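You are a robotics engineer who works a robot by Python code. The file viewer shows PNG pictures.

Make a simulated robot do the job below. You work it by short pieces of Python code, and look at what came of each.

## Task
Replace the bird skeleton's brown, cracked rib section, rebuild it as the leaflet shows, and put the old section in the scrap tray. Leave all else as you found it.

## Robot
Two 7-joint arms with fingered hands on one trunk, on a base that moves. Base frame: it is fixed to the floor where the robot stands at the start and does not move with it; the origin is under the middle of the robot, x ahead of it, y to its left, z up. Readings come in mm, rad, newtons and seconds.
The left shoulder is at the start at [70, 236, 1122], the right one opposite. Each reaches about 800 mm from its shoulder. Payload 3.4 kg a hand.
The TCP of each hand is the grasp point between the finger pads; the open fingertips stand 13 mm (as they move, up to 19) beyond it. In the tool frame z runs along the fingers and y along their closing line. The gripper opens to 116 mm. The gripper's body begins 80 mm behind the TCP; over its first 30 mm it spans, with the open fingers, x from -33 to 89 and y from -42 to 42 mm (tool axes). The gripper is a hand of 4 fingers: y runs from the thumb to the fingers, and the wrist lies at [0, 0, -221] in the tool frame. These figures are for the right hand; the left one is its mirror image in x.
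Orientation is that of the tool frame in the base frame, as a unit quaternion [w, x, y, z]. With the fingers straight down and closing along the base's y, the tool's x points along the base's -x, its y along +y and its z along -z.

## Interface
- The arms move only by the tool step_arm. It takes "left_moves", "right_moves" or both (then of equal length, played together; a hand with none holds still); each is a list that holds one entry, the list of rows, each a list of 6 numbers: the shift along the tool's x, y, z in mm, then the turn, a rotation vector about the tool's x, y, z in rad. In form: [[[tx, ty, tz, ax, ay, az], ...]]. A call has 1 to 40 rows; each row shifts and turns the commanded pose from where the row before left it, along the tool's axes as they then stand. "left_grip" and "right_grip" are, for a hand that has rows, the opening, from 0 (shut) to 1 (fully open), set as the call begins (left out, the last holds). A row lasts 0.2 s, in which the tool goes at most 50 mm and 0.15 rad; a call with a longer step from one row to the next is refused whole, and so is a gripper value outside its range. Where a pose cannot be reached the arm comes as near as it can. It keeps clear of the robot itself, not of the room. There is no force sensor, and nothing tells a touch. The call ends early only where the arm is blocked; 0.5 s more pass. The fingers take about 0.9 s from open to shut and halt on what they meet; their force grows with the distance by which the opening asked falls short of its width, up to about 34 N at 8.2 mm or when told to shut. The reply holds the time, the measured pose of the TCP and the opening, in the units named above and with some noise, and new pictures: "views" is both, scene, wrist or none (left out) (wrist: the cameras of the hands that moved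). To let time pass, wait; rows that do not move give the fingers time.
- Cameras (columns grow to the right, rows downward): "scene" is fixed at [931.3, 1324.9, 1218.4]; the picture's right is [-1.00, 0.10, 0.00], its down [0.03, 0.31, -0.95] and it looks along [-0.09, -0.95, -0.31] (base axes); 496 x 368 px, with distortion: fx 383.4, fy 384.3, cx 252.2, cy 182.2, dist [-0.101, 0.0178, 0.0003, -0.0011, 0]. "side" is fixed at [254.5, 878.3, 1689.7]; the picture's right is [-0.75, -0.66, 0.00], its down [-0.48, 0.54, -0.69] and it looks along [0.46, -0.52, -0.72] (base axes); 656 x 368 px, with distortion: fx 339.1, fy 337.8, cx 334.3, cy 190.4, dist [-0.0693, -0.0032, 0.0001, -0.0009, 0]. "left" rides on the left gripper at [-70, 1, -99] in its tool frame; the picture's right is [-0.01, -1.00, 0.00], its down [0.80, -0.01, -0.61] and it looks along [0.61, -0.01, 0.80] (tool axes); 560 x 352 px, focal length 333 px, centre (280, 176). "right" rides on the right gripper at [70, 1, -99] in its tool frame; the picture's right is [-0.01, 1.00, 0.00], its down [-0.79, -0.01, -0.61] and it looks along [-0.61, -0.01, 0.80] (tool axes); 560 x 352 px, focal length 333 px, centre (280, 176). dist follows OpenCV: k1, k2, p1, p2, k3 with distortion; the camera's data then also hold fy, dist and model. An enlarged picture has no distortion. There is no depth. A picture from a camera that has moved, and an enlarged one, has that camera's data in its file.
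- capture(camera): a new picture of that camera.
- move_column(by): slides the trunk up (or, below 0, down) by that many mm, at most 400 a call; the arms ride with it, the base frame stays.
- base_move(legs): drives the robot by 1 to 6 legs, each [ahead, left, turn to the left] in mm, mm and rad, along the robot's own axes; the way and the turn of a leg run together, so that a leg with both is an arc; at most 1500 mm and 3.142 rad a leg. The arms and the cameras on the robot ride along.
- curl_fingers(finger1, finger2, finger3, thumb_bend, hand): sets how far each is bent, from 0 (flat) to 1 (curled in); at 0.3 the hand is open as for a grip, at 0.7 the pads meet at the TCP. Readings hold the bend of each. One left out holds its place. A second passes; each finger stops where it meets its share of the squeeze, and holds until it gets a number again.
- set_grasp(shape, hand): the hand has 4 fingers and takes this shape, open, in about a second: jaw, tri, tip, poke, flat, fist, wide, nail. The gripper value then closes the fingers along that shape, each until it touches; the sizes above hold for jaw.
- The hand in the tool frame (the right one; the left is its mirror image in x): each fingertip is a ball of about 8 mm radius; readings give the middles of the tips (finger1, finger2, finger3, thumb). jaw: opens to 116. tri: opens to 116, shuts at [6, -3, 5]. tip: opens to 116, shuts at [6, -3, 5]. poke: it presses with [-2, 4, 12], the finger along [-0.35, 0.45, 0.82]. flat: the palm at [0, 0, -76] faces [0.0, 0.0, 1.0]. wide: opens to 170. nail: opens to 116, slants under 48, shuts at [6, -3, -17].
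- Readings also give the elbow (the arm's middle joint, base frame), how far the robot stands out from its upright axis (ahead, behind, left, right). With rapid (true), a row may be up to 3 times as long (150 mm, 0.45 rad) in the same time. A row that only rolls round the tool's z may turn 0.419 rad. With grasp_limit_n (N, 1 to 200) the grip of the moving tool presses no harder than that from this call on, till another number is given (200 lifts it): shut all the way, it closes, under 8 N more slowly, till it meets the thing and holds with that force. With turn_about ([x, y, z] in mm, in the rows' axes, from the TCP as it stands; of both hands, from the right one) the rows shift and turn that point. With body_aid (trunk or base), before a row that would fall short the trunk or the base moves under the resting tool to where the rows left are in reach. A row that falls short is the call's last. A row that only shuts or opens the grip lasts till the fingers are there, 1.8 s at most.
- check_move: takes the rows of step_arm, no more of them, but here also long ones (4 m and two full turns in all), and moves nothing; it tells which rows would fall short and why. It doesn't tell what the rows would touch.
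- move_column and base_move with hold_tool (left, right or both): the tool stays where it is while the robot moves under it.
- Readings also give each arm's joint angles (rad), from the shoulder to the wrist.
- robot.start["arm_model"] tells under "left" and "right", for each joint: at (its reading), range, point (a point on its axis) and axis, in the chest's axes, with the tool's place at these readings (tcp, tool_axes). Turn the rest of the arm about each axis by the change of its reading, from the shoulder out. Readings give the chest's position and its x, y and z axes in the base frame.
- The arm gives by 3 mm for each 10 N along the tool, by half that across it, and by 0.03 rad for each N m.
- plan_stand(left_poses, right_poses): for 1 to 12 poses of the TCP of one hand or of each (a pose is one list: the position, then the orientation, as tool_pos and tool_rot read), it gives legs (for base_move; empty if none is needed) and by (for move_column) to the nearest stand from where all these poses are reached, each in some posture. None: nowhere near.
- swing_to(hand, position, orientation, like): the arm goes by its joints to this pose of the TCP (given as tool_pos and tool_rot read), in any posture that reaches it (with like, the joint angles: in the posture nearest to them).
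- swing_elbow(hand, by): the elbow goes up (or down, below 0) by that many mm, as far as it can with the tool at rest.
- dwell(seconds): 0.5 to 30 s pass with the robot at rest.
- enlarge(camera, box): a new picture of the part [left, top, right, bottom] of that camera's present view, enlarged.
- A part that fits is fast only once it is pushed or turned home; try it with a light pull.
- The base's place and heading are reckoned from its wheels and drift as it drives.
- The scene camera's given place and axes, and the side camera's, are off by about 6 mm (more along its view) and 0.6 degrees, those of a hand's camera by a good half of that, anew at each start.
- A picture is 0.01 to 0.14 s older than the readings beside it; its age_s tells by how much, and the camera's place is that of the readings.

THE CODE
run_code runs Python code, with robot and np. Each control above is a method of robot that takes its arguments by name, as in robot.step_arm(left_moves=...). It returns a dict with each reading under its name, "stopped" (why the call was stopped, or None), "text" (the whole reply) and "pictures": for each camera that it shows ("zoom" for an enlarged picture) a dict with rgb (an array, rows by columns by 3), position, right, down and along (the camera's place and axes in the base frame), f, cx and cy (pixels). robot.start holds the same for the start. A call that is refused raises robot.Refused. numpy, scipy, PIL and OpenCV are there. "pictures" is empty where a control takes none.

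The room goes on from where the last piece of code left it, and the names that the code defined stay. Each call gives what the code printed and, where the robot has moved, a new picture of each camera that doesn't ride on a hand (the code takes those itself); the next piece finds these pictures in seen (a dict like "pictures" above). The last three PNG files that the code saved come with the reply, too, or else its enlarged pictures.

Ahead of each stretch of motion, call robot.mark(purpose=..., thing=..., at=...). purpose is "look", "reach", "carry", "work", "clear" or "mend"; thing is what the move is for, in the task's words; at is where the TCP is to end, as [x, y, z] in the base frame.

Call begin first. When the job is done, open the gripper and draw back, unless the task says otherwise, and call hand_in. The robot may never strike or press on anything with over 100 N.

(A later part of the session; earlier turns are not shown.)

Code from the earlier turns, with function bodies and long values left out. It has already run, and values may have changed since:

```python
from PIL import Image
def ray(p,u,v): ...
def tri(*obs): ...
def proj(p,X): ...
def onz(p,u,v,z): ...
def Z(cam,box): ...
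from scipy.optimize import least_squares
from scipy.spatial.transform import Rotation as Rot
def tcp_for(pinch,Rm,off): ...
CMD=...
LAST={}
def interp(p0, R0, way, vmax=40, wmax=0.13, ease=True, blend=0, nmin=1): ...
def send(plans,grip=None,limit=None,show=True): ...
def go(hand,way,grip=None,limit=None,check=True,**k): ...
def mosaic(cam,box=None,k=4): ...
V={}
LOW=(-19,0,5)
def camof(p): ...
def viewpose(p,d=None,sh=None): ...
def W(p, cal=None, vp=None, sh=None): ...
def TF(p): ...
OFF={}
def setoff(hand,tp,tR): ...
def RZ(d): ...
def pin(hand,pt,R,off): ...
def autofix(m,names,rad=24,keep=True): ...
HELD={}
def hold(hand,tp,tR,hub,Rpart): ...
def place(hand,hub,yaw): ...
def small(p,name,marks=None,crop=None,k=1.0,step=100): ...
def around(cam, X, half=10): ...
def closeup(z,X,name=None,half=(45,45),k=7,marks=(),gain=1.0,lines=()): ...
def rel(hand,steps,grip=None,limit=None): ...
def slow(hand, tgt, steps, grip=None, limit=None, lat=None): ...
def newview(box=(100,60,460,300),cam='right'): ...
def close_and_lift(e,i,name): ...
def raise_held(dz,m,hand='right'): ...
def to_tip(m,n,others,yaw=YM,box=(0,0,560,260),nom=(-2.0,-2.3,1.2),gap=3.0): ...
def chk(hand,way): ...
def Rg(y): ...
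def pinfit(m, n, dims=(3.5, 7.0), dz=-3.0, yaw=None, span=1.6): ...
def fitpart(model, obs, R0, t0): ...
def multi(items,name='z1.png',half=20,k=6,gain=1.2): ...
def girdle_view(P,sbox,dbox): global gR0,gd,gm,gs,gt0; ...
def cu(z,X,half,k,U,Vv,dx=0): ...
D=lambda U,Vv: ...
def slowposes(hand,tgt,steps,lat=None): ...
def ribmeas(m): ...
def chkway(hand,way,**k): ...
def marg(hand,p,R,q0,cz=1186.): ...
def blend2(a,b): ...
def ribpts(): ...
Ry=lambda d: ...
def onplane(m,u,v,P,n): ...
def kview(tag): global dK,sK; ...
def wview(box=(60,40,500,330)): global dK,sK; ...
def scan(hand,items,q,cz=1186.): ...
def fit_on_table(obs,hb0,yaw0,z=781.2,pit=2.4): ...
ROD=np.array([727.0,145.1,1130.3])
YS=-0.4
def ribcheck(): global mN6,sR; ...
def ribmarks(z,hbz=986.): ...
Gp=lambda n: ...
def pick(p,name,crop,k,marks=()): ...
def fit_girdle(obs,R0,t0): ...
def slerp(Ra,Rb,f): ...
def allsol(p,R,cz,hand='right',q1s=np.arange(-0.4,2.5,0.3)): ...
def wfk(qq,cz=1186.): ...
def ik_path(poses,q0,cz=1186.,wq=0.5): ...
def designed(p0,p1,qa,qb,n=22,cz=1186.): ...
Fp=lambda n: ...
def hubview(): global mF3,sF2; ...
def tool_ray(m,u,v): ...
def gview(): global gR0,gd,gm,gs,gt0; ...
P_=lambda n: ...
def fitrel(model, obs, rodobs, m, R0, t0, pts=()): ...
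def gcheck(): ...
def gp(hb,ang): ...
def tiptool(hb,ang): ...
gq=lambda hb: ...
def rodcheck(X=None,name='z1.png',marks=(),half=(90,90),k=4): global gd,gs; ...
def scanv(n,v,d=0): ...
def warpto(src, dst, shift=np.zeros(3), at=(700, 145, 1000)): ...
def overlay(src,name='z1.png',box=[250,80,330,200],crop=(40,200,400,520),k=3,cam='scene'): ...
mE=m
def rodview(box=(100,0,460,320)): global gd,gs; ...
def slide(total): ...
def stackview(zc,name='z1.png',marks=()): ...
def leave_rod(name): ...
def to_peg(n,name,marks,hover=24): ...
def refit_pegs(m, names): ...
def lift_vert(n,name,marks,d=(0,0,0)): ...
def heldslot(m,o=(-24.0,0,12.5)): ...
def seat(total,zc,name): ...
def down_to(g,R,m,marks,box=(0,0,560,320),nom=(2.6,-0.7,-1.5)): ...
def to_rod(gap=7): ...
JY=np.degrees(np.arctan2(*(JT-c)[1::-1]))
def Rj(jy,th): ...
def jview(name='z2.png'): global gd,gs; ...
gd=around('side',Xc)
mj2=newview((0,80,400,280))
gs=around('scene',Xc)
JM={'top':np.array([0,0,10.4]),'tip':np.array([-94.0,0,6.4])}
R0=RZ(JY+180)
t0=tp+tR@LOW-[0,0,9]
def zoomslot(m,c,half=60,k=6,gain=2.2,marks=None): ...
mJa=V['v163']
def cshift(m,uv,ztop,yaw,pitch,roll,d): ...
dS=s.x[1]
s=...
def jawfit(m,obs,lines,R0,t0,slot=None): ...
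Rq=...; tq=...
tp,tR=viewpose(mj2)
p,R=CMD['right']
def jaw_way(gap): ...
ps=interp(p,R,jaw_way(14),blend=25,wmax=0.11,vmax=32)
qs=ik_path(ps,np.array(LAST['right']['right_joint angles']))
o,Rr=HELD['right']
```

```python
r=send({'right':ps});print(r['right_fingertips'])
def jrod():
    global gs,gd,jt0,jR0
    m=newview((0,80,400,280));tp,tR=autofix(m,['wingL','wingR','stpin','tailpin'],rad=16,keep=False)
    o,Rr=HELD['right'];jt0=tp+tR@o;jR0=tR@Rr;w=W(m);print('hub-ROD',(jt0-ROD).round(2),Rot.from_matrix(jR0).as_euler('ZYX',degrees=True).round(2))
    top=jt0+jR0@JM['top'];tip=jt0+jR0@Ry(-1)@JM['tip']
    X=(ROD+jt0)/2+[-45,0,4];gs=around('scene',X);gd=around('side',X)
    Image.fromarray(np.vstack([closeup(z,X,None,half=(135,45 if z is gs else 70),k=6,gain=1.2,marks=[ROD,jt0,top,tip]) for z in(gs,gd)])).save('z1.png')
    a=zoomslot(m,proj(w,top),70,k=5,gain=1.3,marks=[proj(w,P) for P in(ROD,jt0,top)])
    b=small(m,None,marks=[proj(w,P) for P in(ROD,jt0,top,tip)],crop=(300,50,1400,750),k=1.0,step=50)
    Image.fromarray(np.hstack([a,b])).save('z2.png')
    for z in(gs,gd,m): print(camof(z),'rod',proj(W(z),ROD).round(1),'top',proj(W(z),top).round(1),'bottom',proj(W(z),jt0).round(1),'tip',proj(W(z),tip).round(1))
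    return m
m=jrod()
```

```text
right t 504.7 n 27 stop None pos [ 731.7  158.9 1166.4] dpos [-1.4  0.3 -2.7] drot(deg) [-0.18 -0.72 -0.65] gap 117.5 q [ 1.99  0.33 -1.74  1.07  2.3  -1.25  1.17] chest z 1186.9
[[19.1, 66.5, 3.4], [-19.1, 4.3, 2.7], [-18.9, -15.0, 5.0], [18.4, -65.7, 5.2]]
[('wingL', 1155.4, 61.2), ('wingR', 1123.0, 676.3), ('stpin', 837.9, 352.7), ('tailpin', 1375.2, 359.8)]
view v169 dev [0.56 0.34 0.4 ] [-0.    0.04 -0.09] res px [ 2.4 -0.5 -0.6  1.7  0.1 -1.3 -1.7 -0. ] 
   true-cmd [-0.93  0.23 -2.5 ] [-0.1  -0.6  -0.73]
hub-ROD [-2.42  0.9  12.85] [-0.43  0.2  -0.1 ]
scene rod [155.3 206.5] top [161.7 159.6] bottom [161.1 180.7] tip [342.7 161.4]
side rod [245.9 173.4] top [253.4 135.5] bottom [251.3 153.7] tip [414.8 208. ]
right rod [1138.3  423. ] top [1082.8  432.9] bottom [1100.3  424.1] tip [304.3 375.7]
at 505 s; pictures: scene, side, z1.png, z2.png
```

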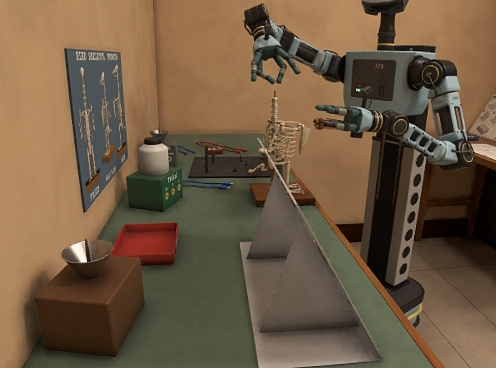

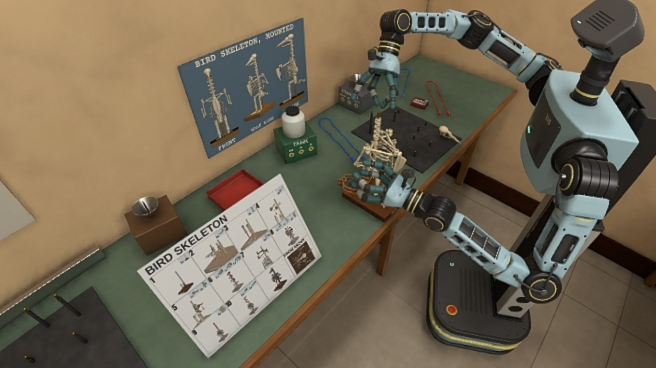

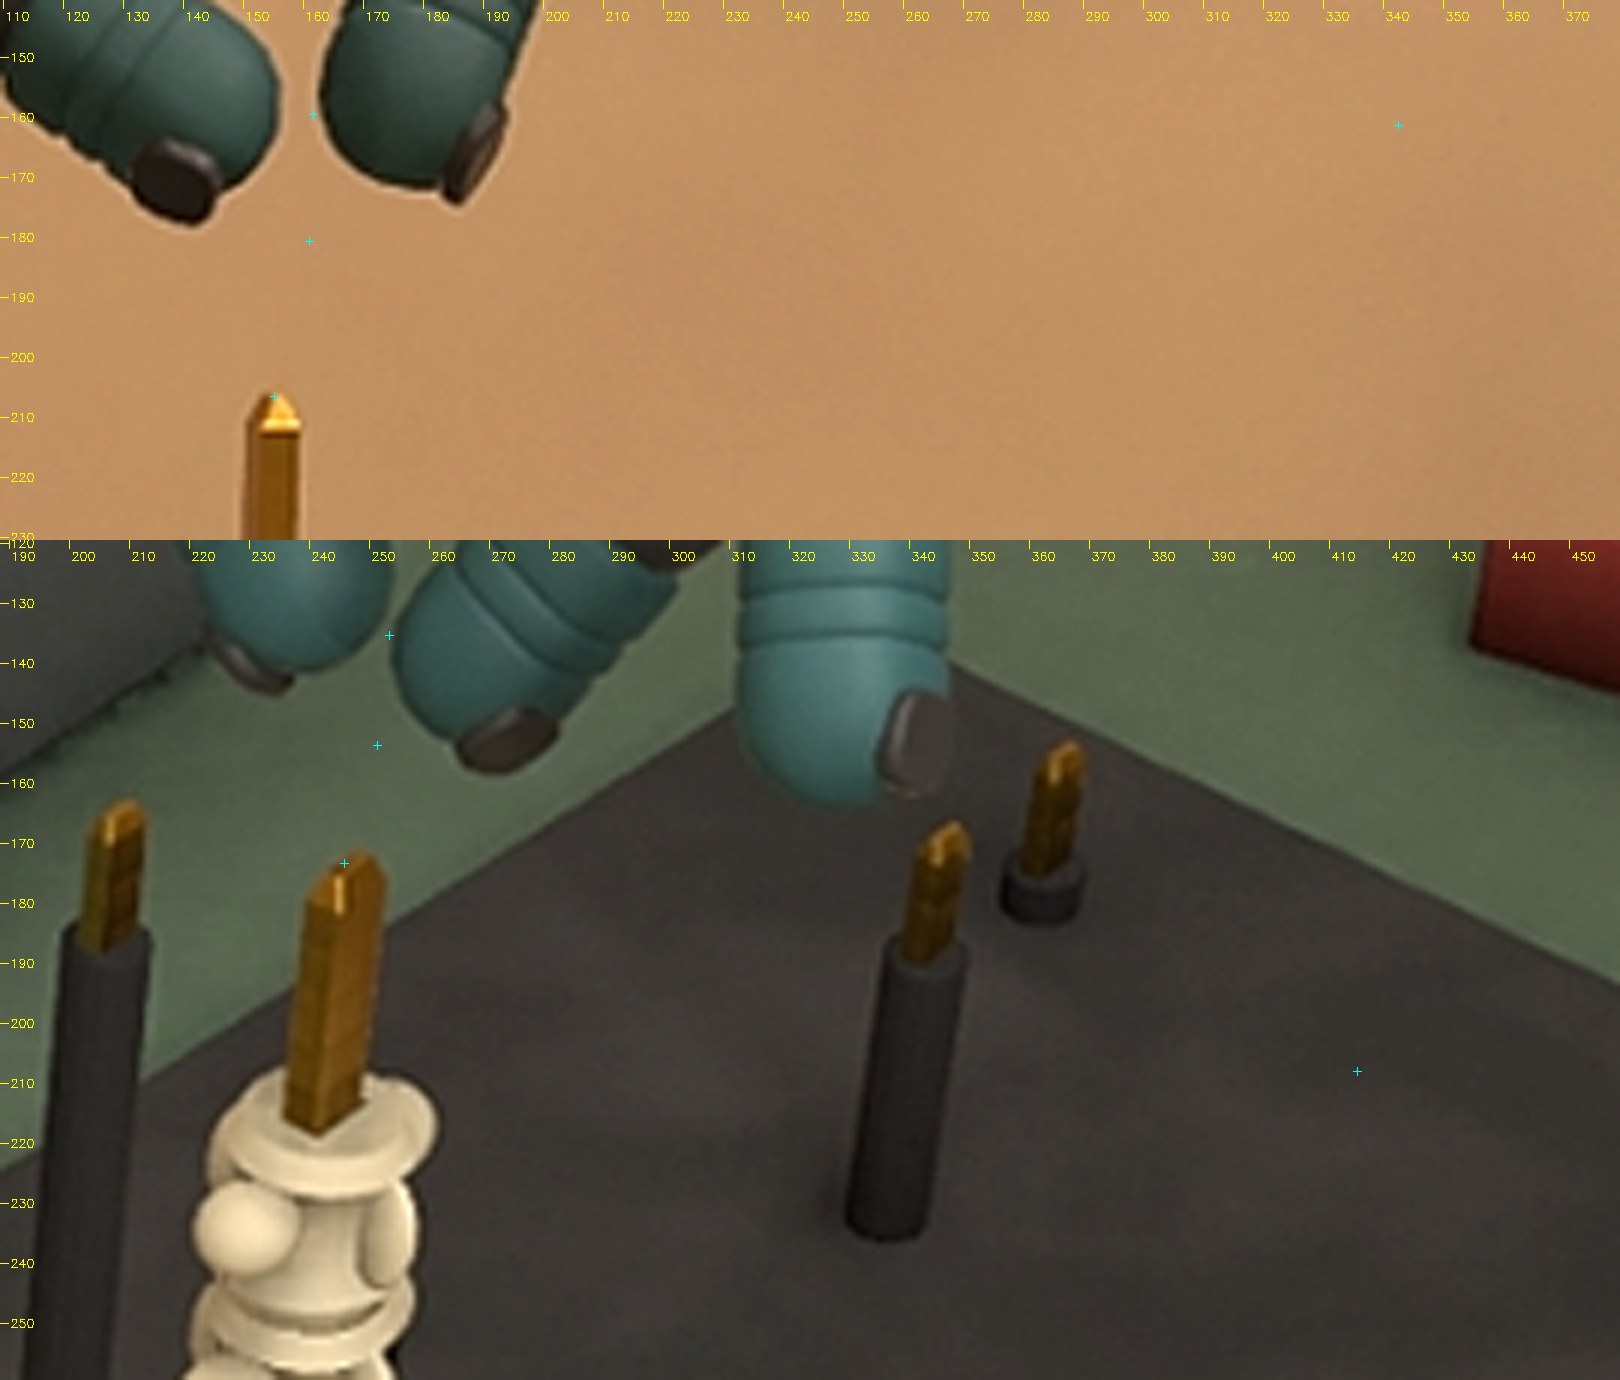

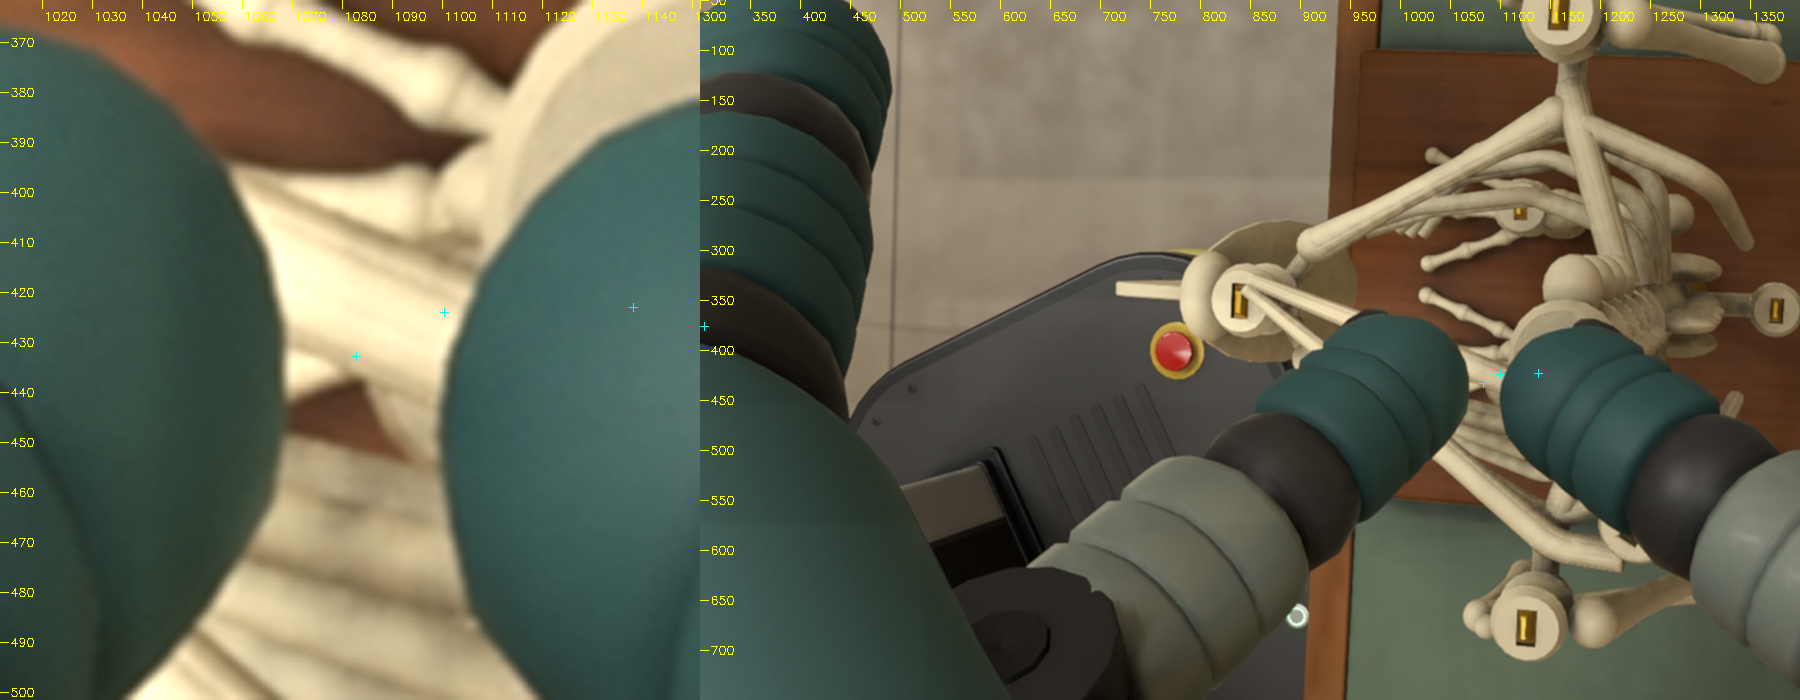

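```python
mF=newview((100,60,460,320));tp,tR=autofix(mF,['wingL','wingR','tailpin'],rad=16,keep=False);small(mF,'z1.png',k=1.1,step=50)
sF=mosaic('scene',[250,85,325,160],k=6);dF=mosaic('side',[345,110,425,185],k=6)
Image.fromarray(np.hstack([small(sF,None,k=2.1,step=20),small(dF,None,k=2.1,step=20)])).save('z2.png')
```

```text
[('wingL', 755.4, 141.2), ('wingR', 723.0, 756.3), ('tailpin', 975.1, 440.1)]
view v170 dev [0.55 0.23 0.44] [ 0.01  0.04 -0.06] res px [ 2.7 -1.  -0.7  1.2 -1.6 -0.4] 
   true-cmd [-0.94  0.13 -2.46] [-0.09 -0.6  -0.7 ]
at 505 s; pictures: z1.png, z2.png
```

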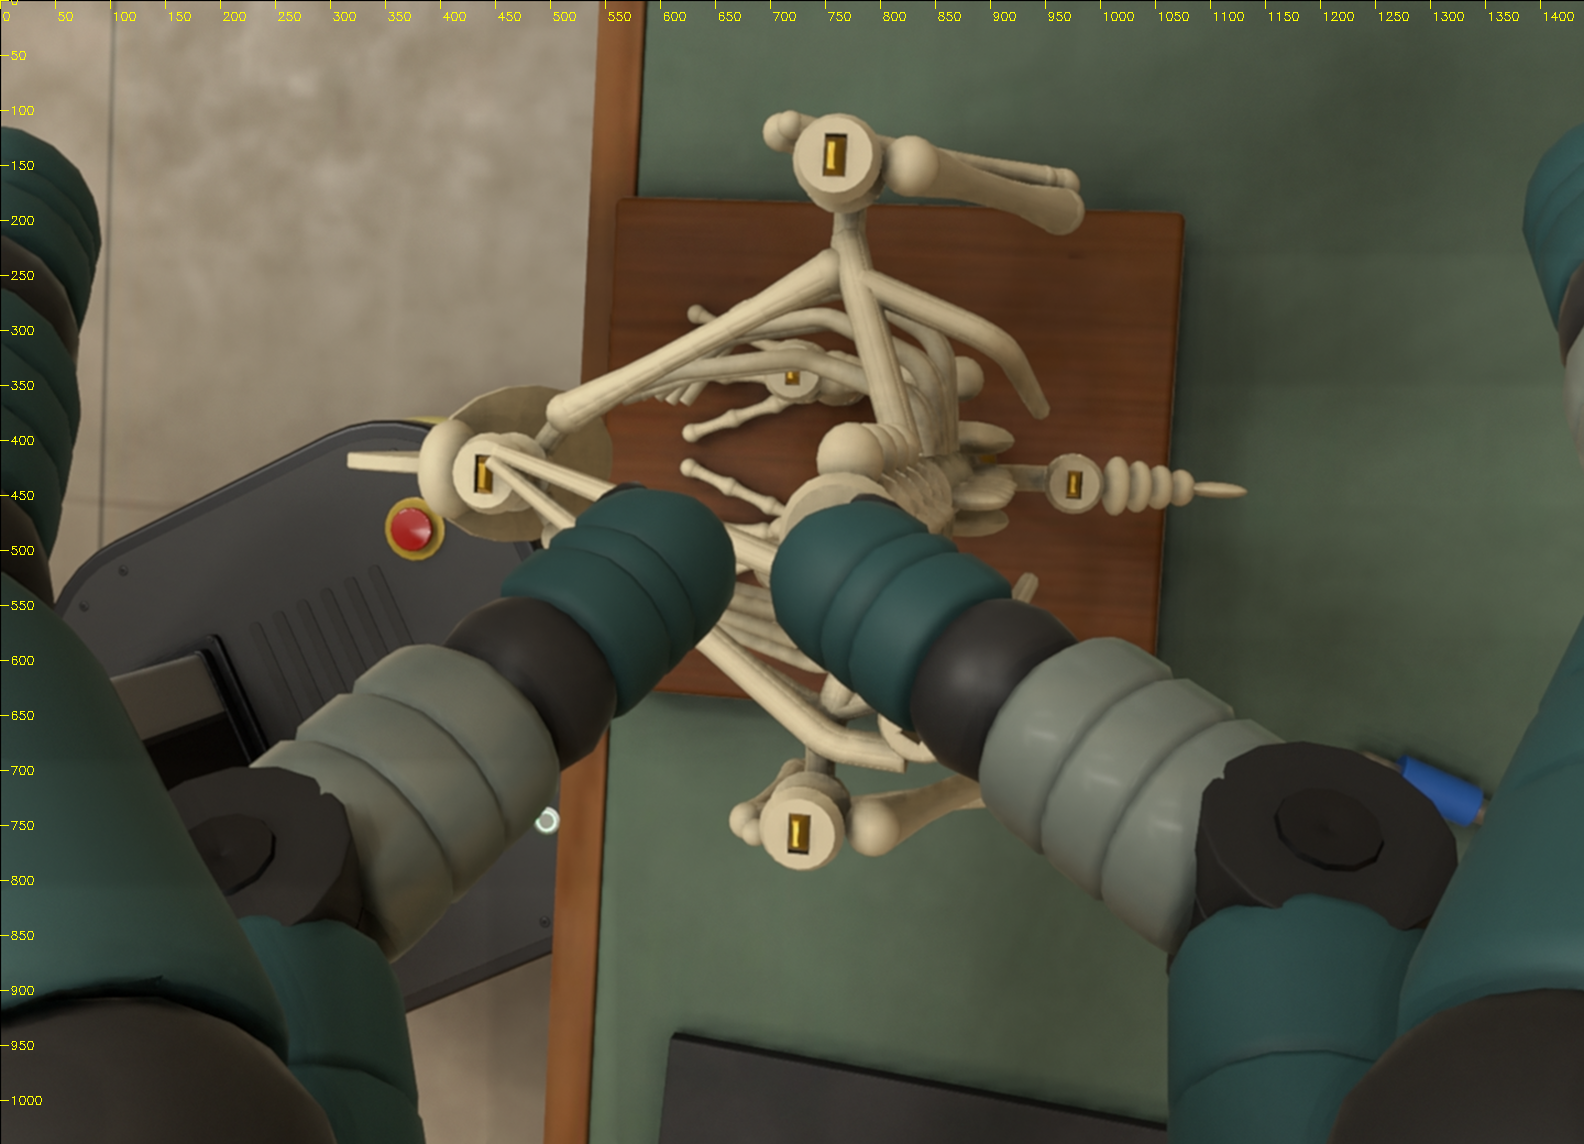

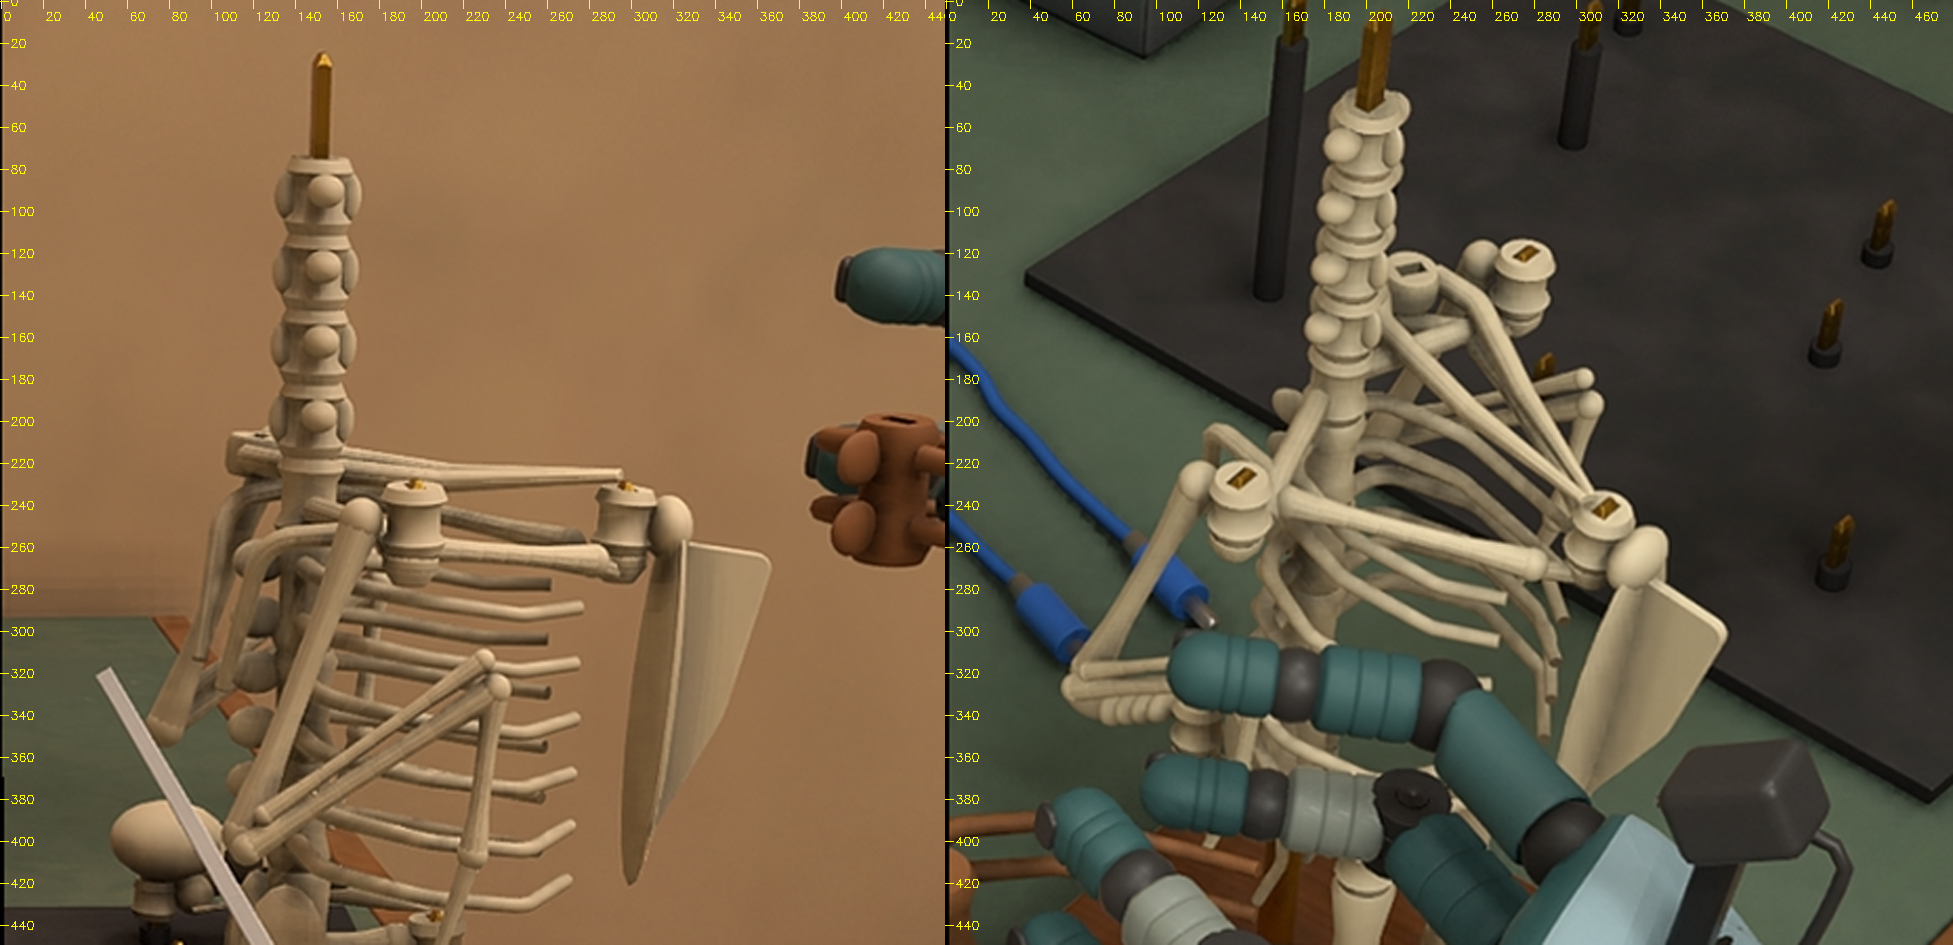

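```python
top,e1=tri((W(sF),117.5,206.5),(W(dF),220.5,127.5));tip,e2=tri((W(sF),295.5,225),(W(mF),442,412));print(top,e1,tip,e2,np.linalg.norm(top-tip))
yj=np.degrees(np.arctan2(*(tip-top)[1::-1]));print(yj)
gs=around('scene',top+[-25,0,0]);gd=around('side',top+[-25,0,0])
Image.fromarray(np.hstack([closeup(z,top+[-12,0,-5],None,half=(65,55),k=7.5,gain=1.2,marks=[top]) for z in(gs,gd)])).save('z1.png')
zz=Z('right',[275,190,335,240]);Image.fromarray(zz['rgb']).save('z2.png');print(proj(W(mF),top))
```

```text
[ 735.1  104.5 1032.2] [0.9 0.9] [ 648.9  149.7 1029.7] [0.2 0.2] 97.36390501618146
152.32919332139357
[845.93 664.53]
at 505 s; pictures: z1.png, z2.png
```

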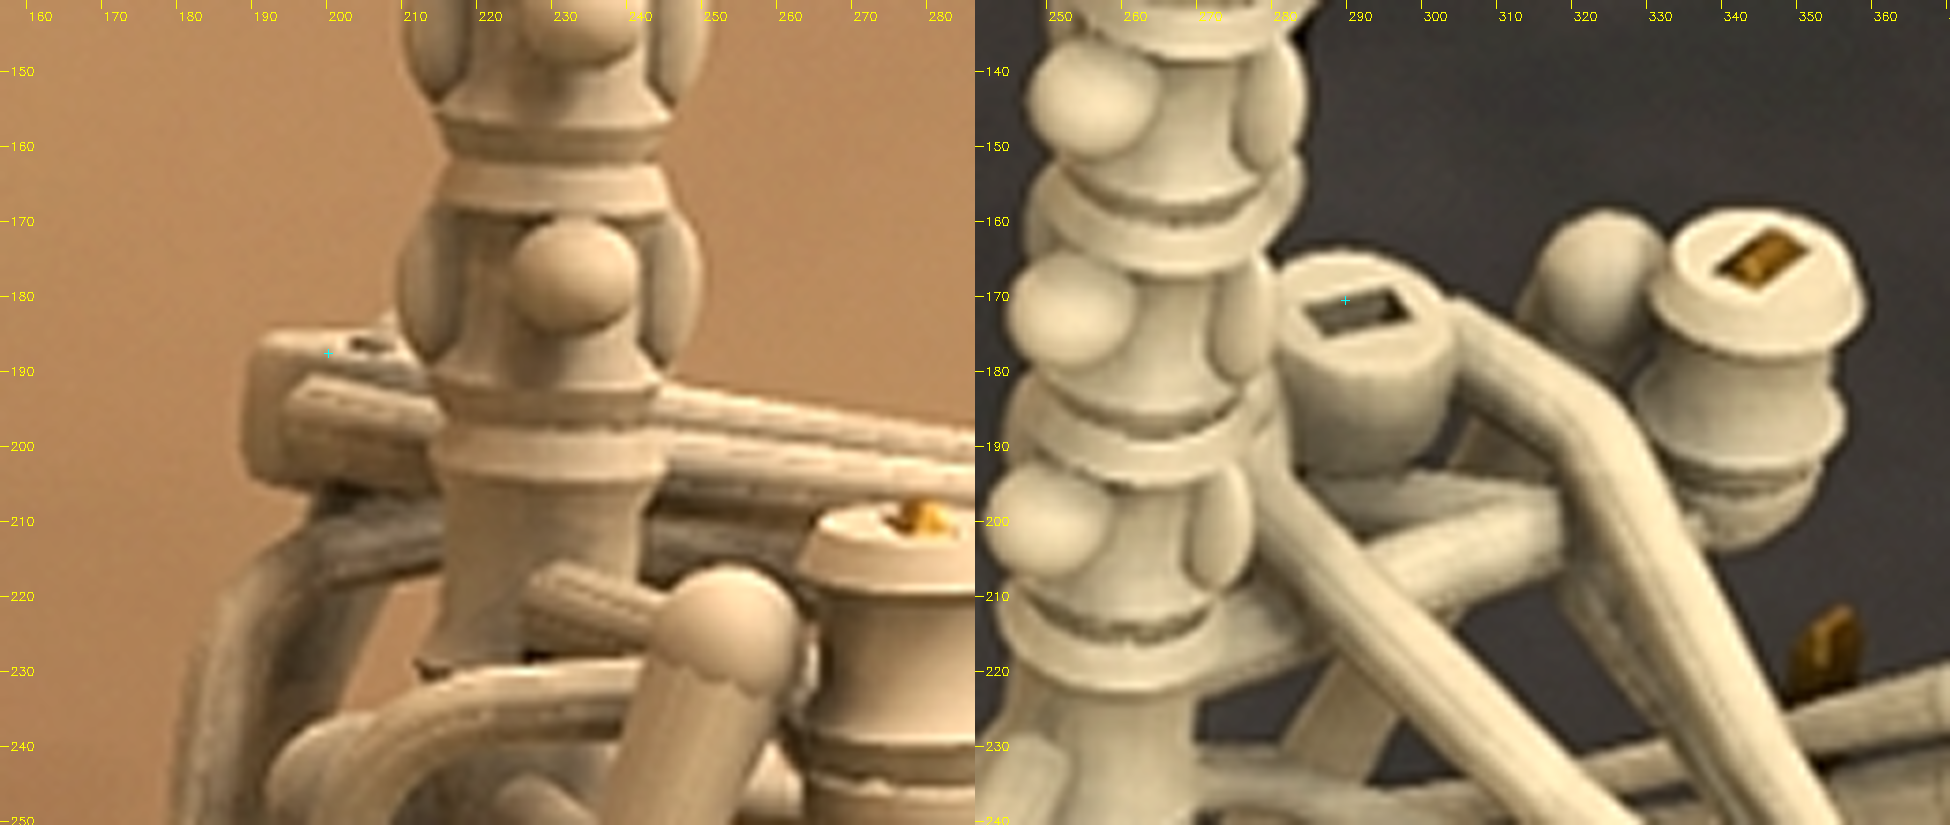

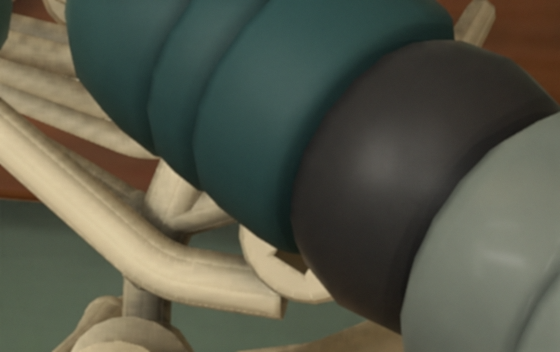

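```python
JH=np.array([733.0,105.5,1032.6]);JY=152.3;Ra=Rj(JY,26)
robot.mark(purpose='mend',thing='jaw: pick it off the shoulder frame',at=tcp_for(JH-[0,0,2.5],Ra,LOW).round().tolist())
r=rel('right',[[0,-6,3]],limit=30)
r=robot.curl_fingers(finger2=0.625,finger3=0.625,hand='right');print(r['right_fingertips']);LAST['right']=r
OFF['right']=(np.array([1.6,-0.6,-1.5]),Rot.from_rotvec(np.radians([0.0,-0.8,-0.7])).as_matrix())
p,R=CMD['right'];lat=np.array([np.cos(np.radians(JY-90)),np.sin(np.radians(JY-90)),0])
way=[pin('right',np.r_[(JH-12*lat)[:2],1152],Ra,LOW),pin('right',np.r_[(JH-6*lat)[:2],1100],Ra,LOW),pin('right',JH+[0,0,22],Ra,LOW)]
r=go('right',way,blend=12,vmax=28,wmax=0.11)
def jgrip(name='z2.png',marks=()):
    global gs,gd
    m=newview((140,60,420,290));tp,tR=autofix(m,['wingR','stpin','tailpin'],rad=16,keep=False);L=tp+tR@LOW
    ft=np.array(LAST['right']['right_fingertips']);T=[(tp+tR@f) for f in ft[1:3]];print('tips',np.round(T,1),'LOW-hub',(L-JH).round(1))
    small(m,name,marks=[proj(W(m),P) for P in [L,JH,np.r_[L[:2],JH[2]]]+list(marks)],crop=(150,230,900,850),k=1.6,step=50)
    gs=around('scene',JH);gd=around('side',JH)
    Image.fromarray(np.hstack([closeup(z,JH+[0,0,8],None,half=(70,70),k=6,gain=1.3,marks=[JH]+T) for z in(gs,gd)])).save('z1.png');return m
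m=jgrip()
```

```text
right t 505.5 n 1 stop None pos [ 734.9  153.6 1170.3] dpos [ 1.8  1.  -1.8] drot(deg) [-0.18 -0.72 -0.65] gap 117.5 q [ 1.99  0.35 -1.74  1.08  2.3  -1.26  1.17] chest z 1186.9
[[19.1, 66.5, 3.4], [-18.5, 18.9, 4.3], [-19.2, -20.3, 5.2], [18.4, -65.7, 5.2]]
right t 509.2 n 11 stop None pos [ 739.   119.7 1067.9] dpos [ 0.7  0.4 -1. ] drot(deg) [-0.06 -0.66 -0.43] gap 117.5 q [ 2.15  0.4  -2.08  1.57  1.93 -0.93  2.  ] chest z 1186.7
[('wingR', 506.0, 698.8), ('tailpin', 596.4, 127.2)]
view v171 dev [-0.11 -0.58 -0.36] [-0.07 -0.01 -0.02] res px [-0.3 -0.4  0.7  1.1] 
   true-cmd [ 1.42 -1.04 -1.67] [-0.17 -0.69 -0.43]
tips [[ 751.    95.8 1054.1]
 [ 714.8  114.3 1054.2]] LOW-hub [-0.1 -0.5 21.9]
at 509 s; pictures: scene, side, z2.png, z1.png
```

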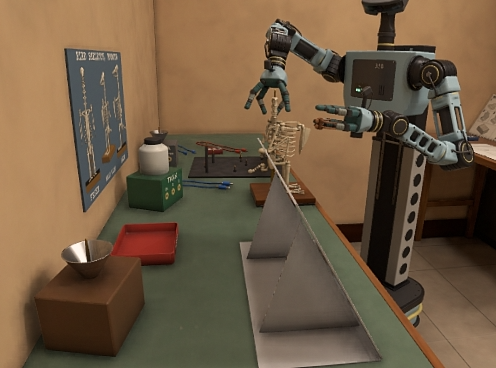

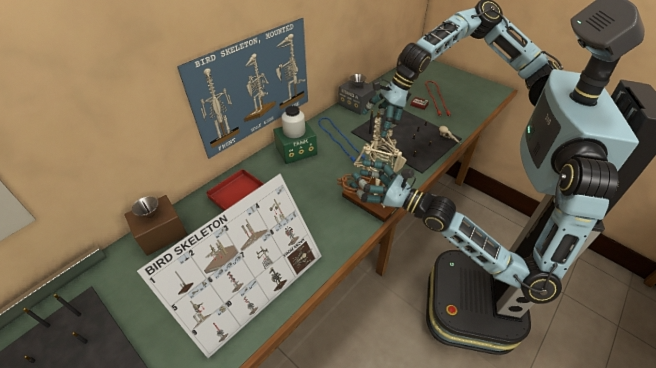

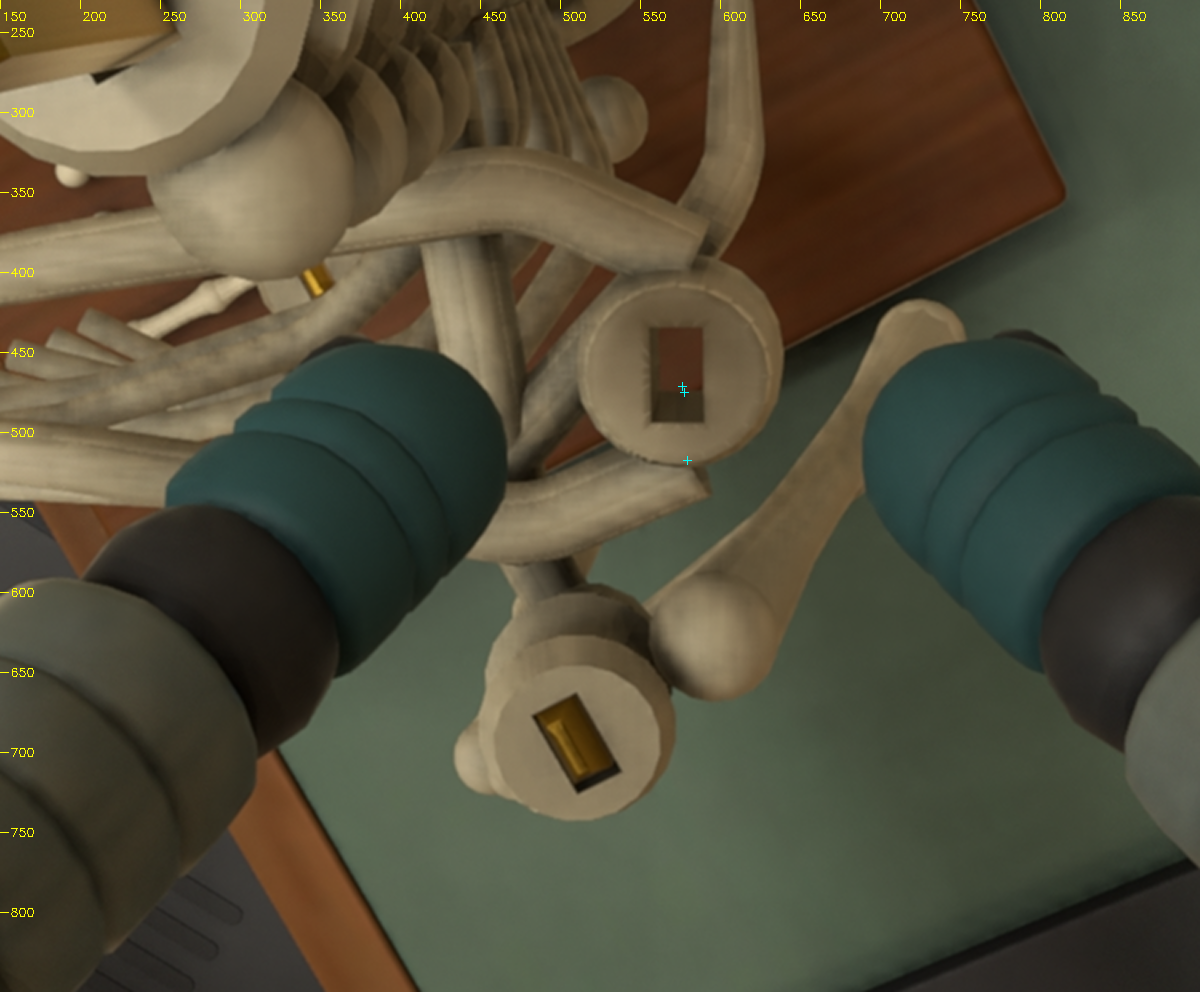

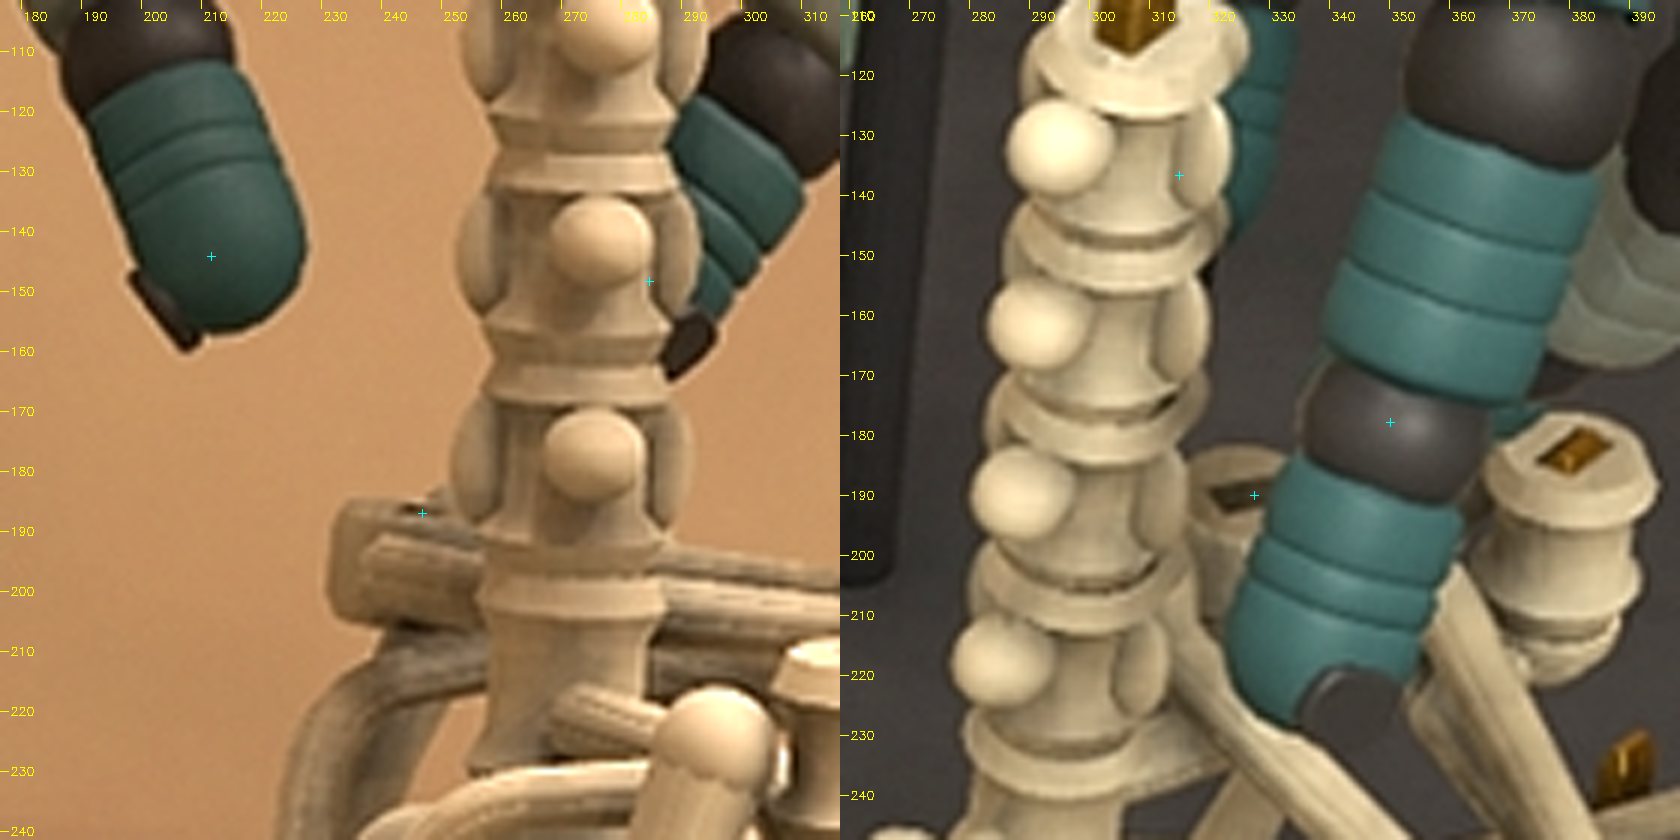

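```python
mJ5=m;w=W(m)
JHn,e=tri((w,573,464),(W(gs),246,186.3),(W(dF),220.7,127.5));print(JHn,e)
# the frame's bar: two points of its axis in the hand picture, its line in the side picture
def online(w1,uv,w2,a,b):
    o,d=ray(w1,*uv);o2,da=ray(w2,*a);_,db=ray(w2,*b);n=np.cross(da,db);return o+d*((o2-o)@n)/(d@n)
for uv in[(441,390),(450,460)]:
    print(online(w,uv,W(dF),(205,171),(245,157)))
print('left bar end in scene',onz(W(gs),271,220,1021.8))
for uv in[(452,345),(445,558),(200,385),(200,520)]:
    P=onz(w,*uv,1027.3);print(uv,P.round(1),(RZ(-JY)@(P-JHn)).round(1))
print('scapula',[online(w,uv,W(dF),(222,149.5),(243,153)).round(1) for uv in[(495,490),(520,440)]])
small(dF,'z1.png',crop=(160,100,300,200),k=10,step=10);
```

```text
[ 733.3  106.5 1033.1] [0.2 0.3 0.1]
[ 721.58  121.19 1022.07]
[ 718.15  112.57 1022.24]
left bar end in scene [ 727.24  148.09 1021.8 ]
(452, 345) [ 726.3  125.9 1027.3] [ 15.2 -14.   -5.8]
(445, 558) [ 712.2  102.3 1027.3] [16.7 13.5 -5.8]
(200, 385) [ 696.   136.4 1027.3] [47.  -9.1 -5.8]
(200, 520) [ 686.9  121.5 1027.3] [48.   8.3 -5.8]
scapula [array([ 721.5,  106.4, 1022.7]), array([ 727.7,  110.8, 1023.7])]
at 509 s; pictures: z1.png
```

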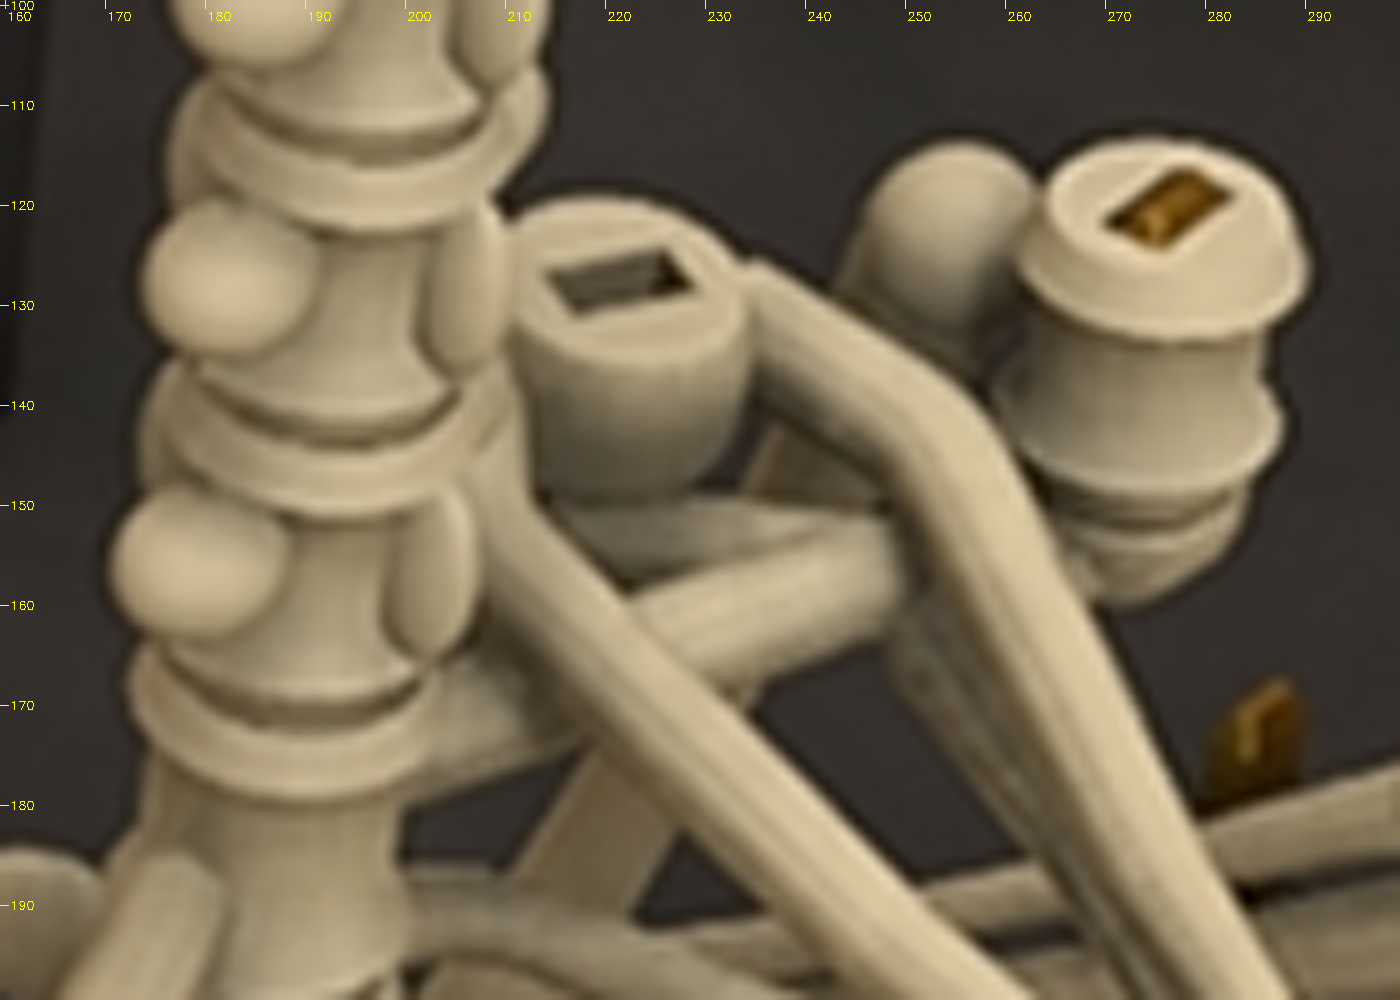

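```python
JH=JHn.copy();tp,tR=viewpose(m);setoff('right',tp,tR);OFF['right']=(0.6*OFF['right'][0]+0.4*np.array([1.8,-0.6,-1.5]),OFF['right'][1])
r=slow('right',pin('right',np.r_[JH[:2],1035.5],Ra,LOW),[4,6,5,2.5],lat=[2,2,1,0],limit=5)
m=jgrip()
```

```text
right t 510.5 n 4 stop None pos [ 741.5  119.6 1048.4] dpos [ 2.9 -0.9 -1.5] drot(deg) [-0.23 -0.56 -0.15] gap 117.5 q [ 2.14  0.39 -2.13  1.57  1.92 -0.88  2.01] chest z 1186.7
[('wingR', 491.6, 779.2), ('tailpin', 596.2, 134.8)]
view v172 dev [0.14 0.11 0.01] [0.01 0.   0.01] res px [ 0.1  0.  -0.2 -0.1] 
   true-cmd [ 2.52 -1.16 -2.14] [-0.19 -0.64 -0.17]
tips [[ 752.4   97.  1034.6]
 [ 716.2  115.4 1034.7]] LOW-hub [ 1.  -0.3  1.9]
at 511 s; pictures: scene, side, z2.png, z1.png
```

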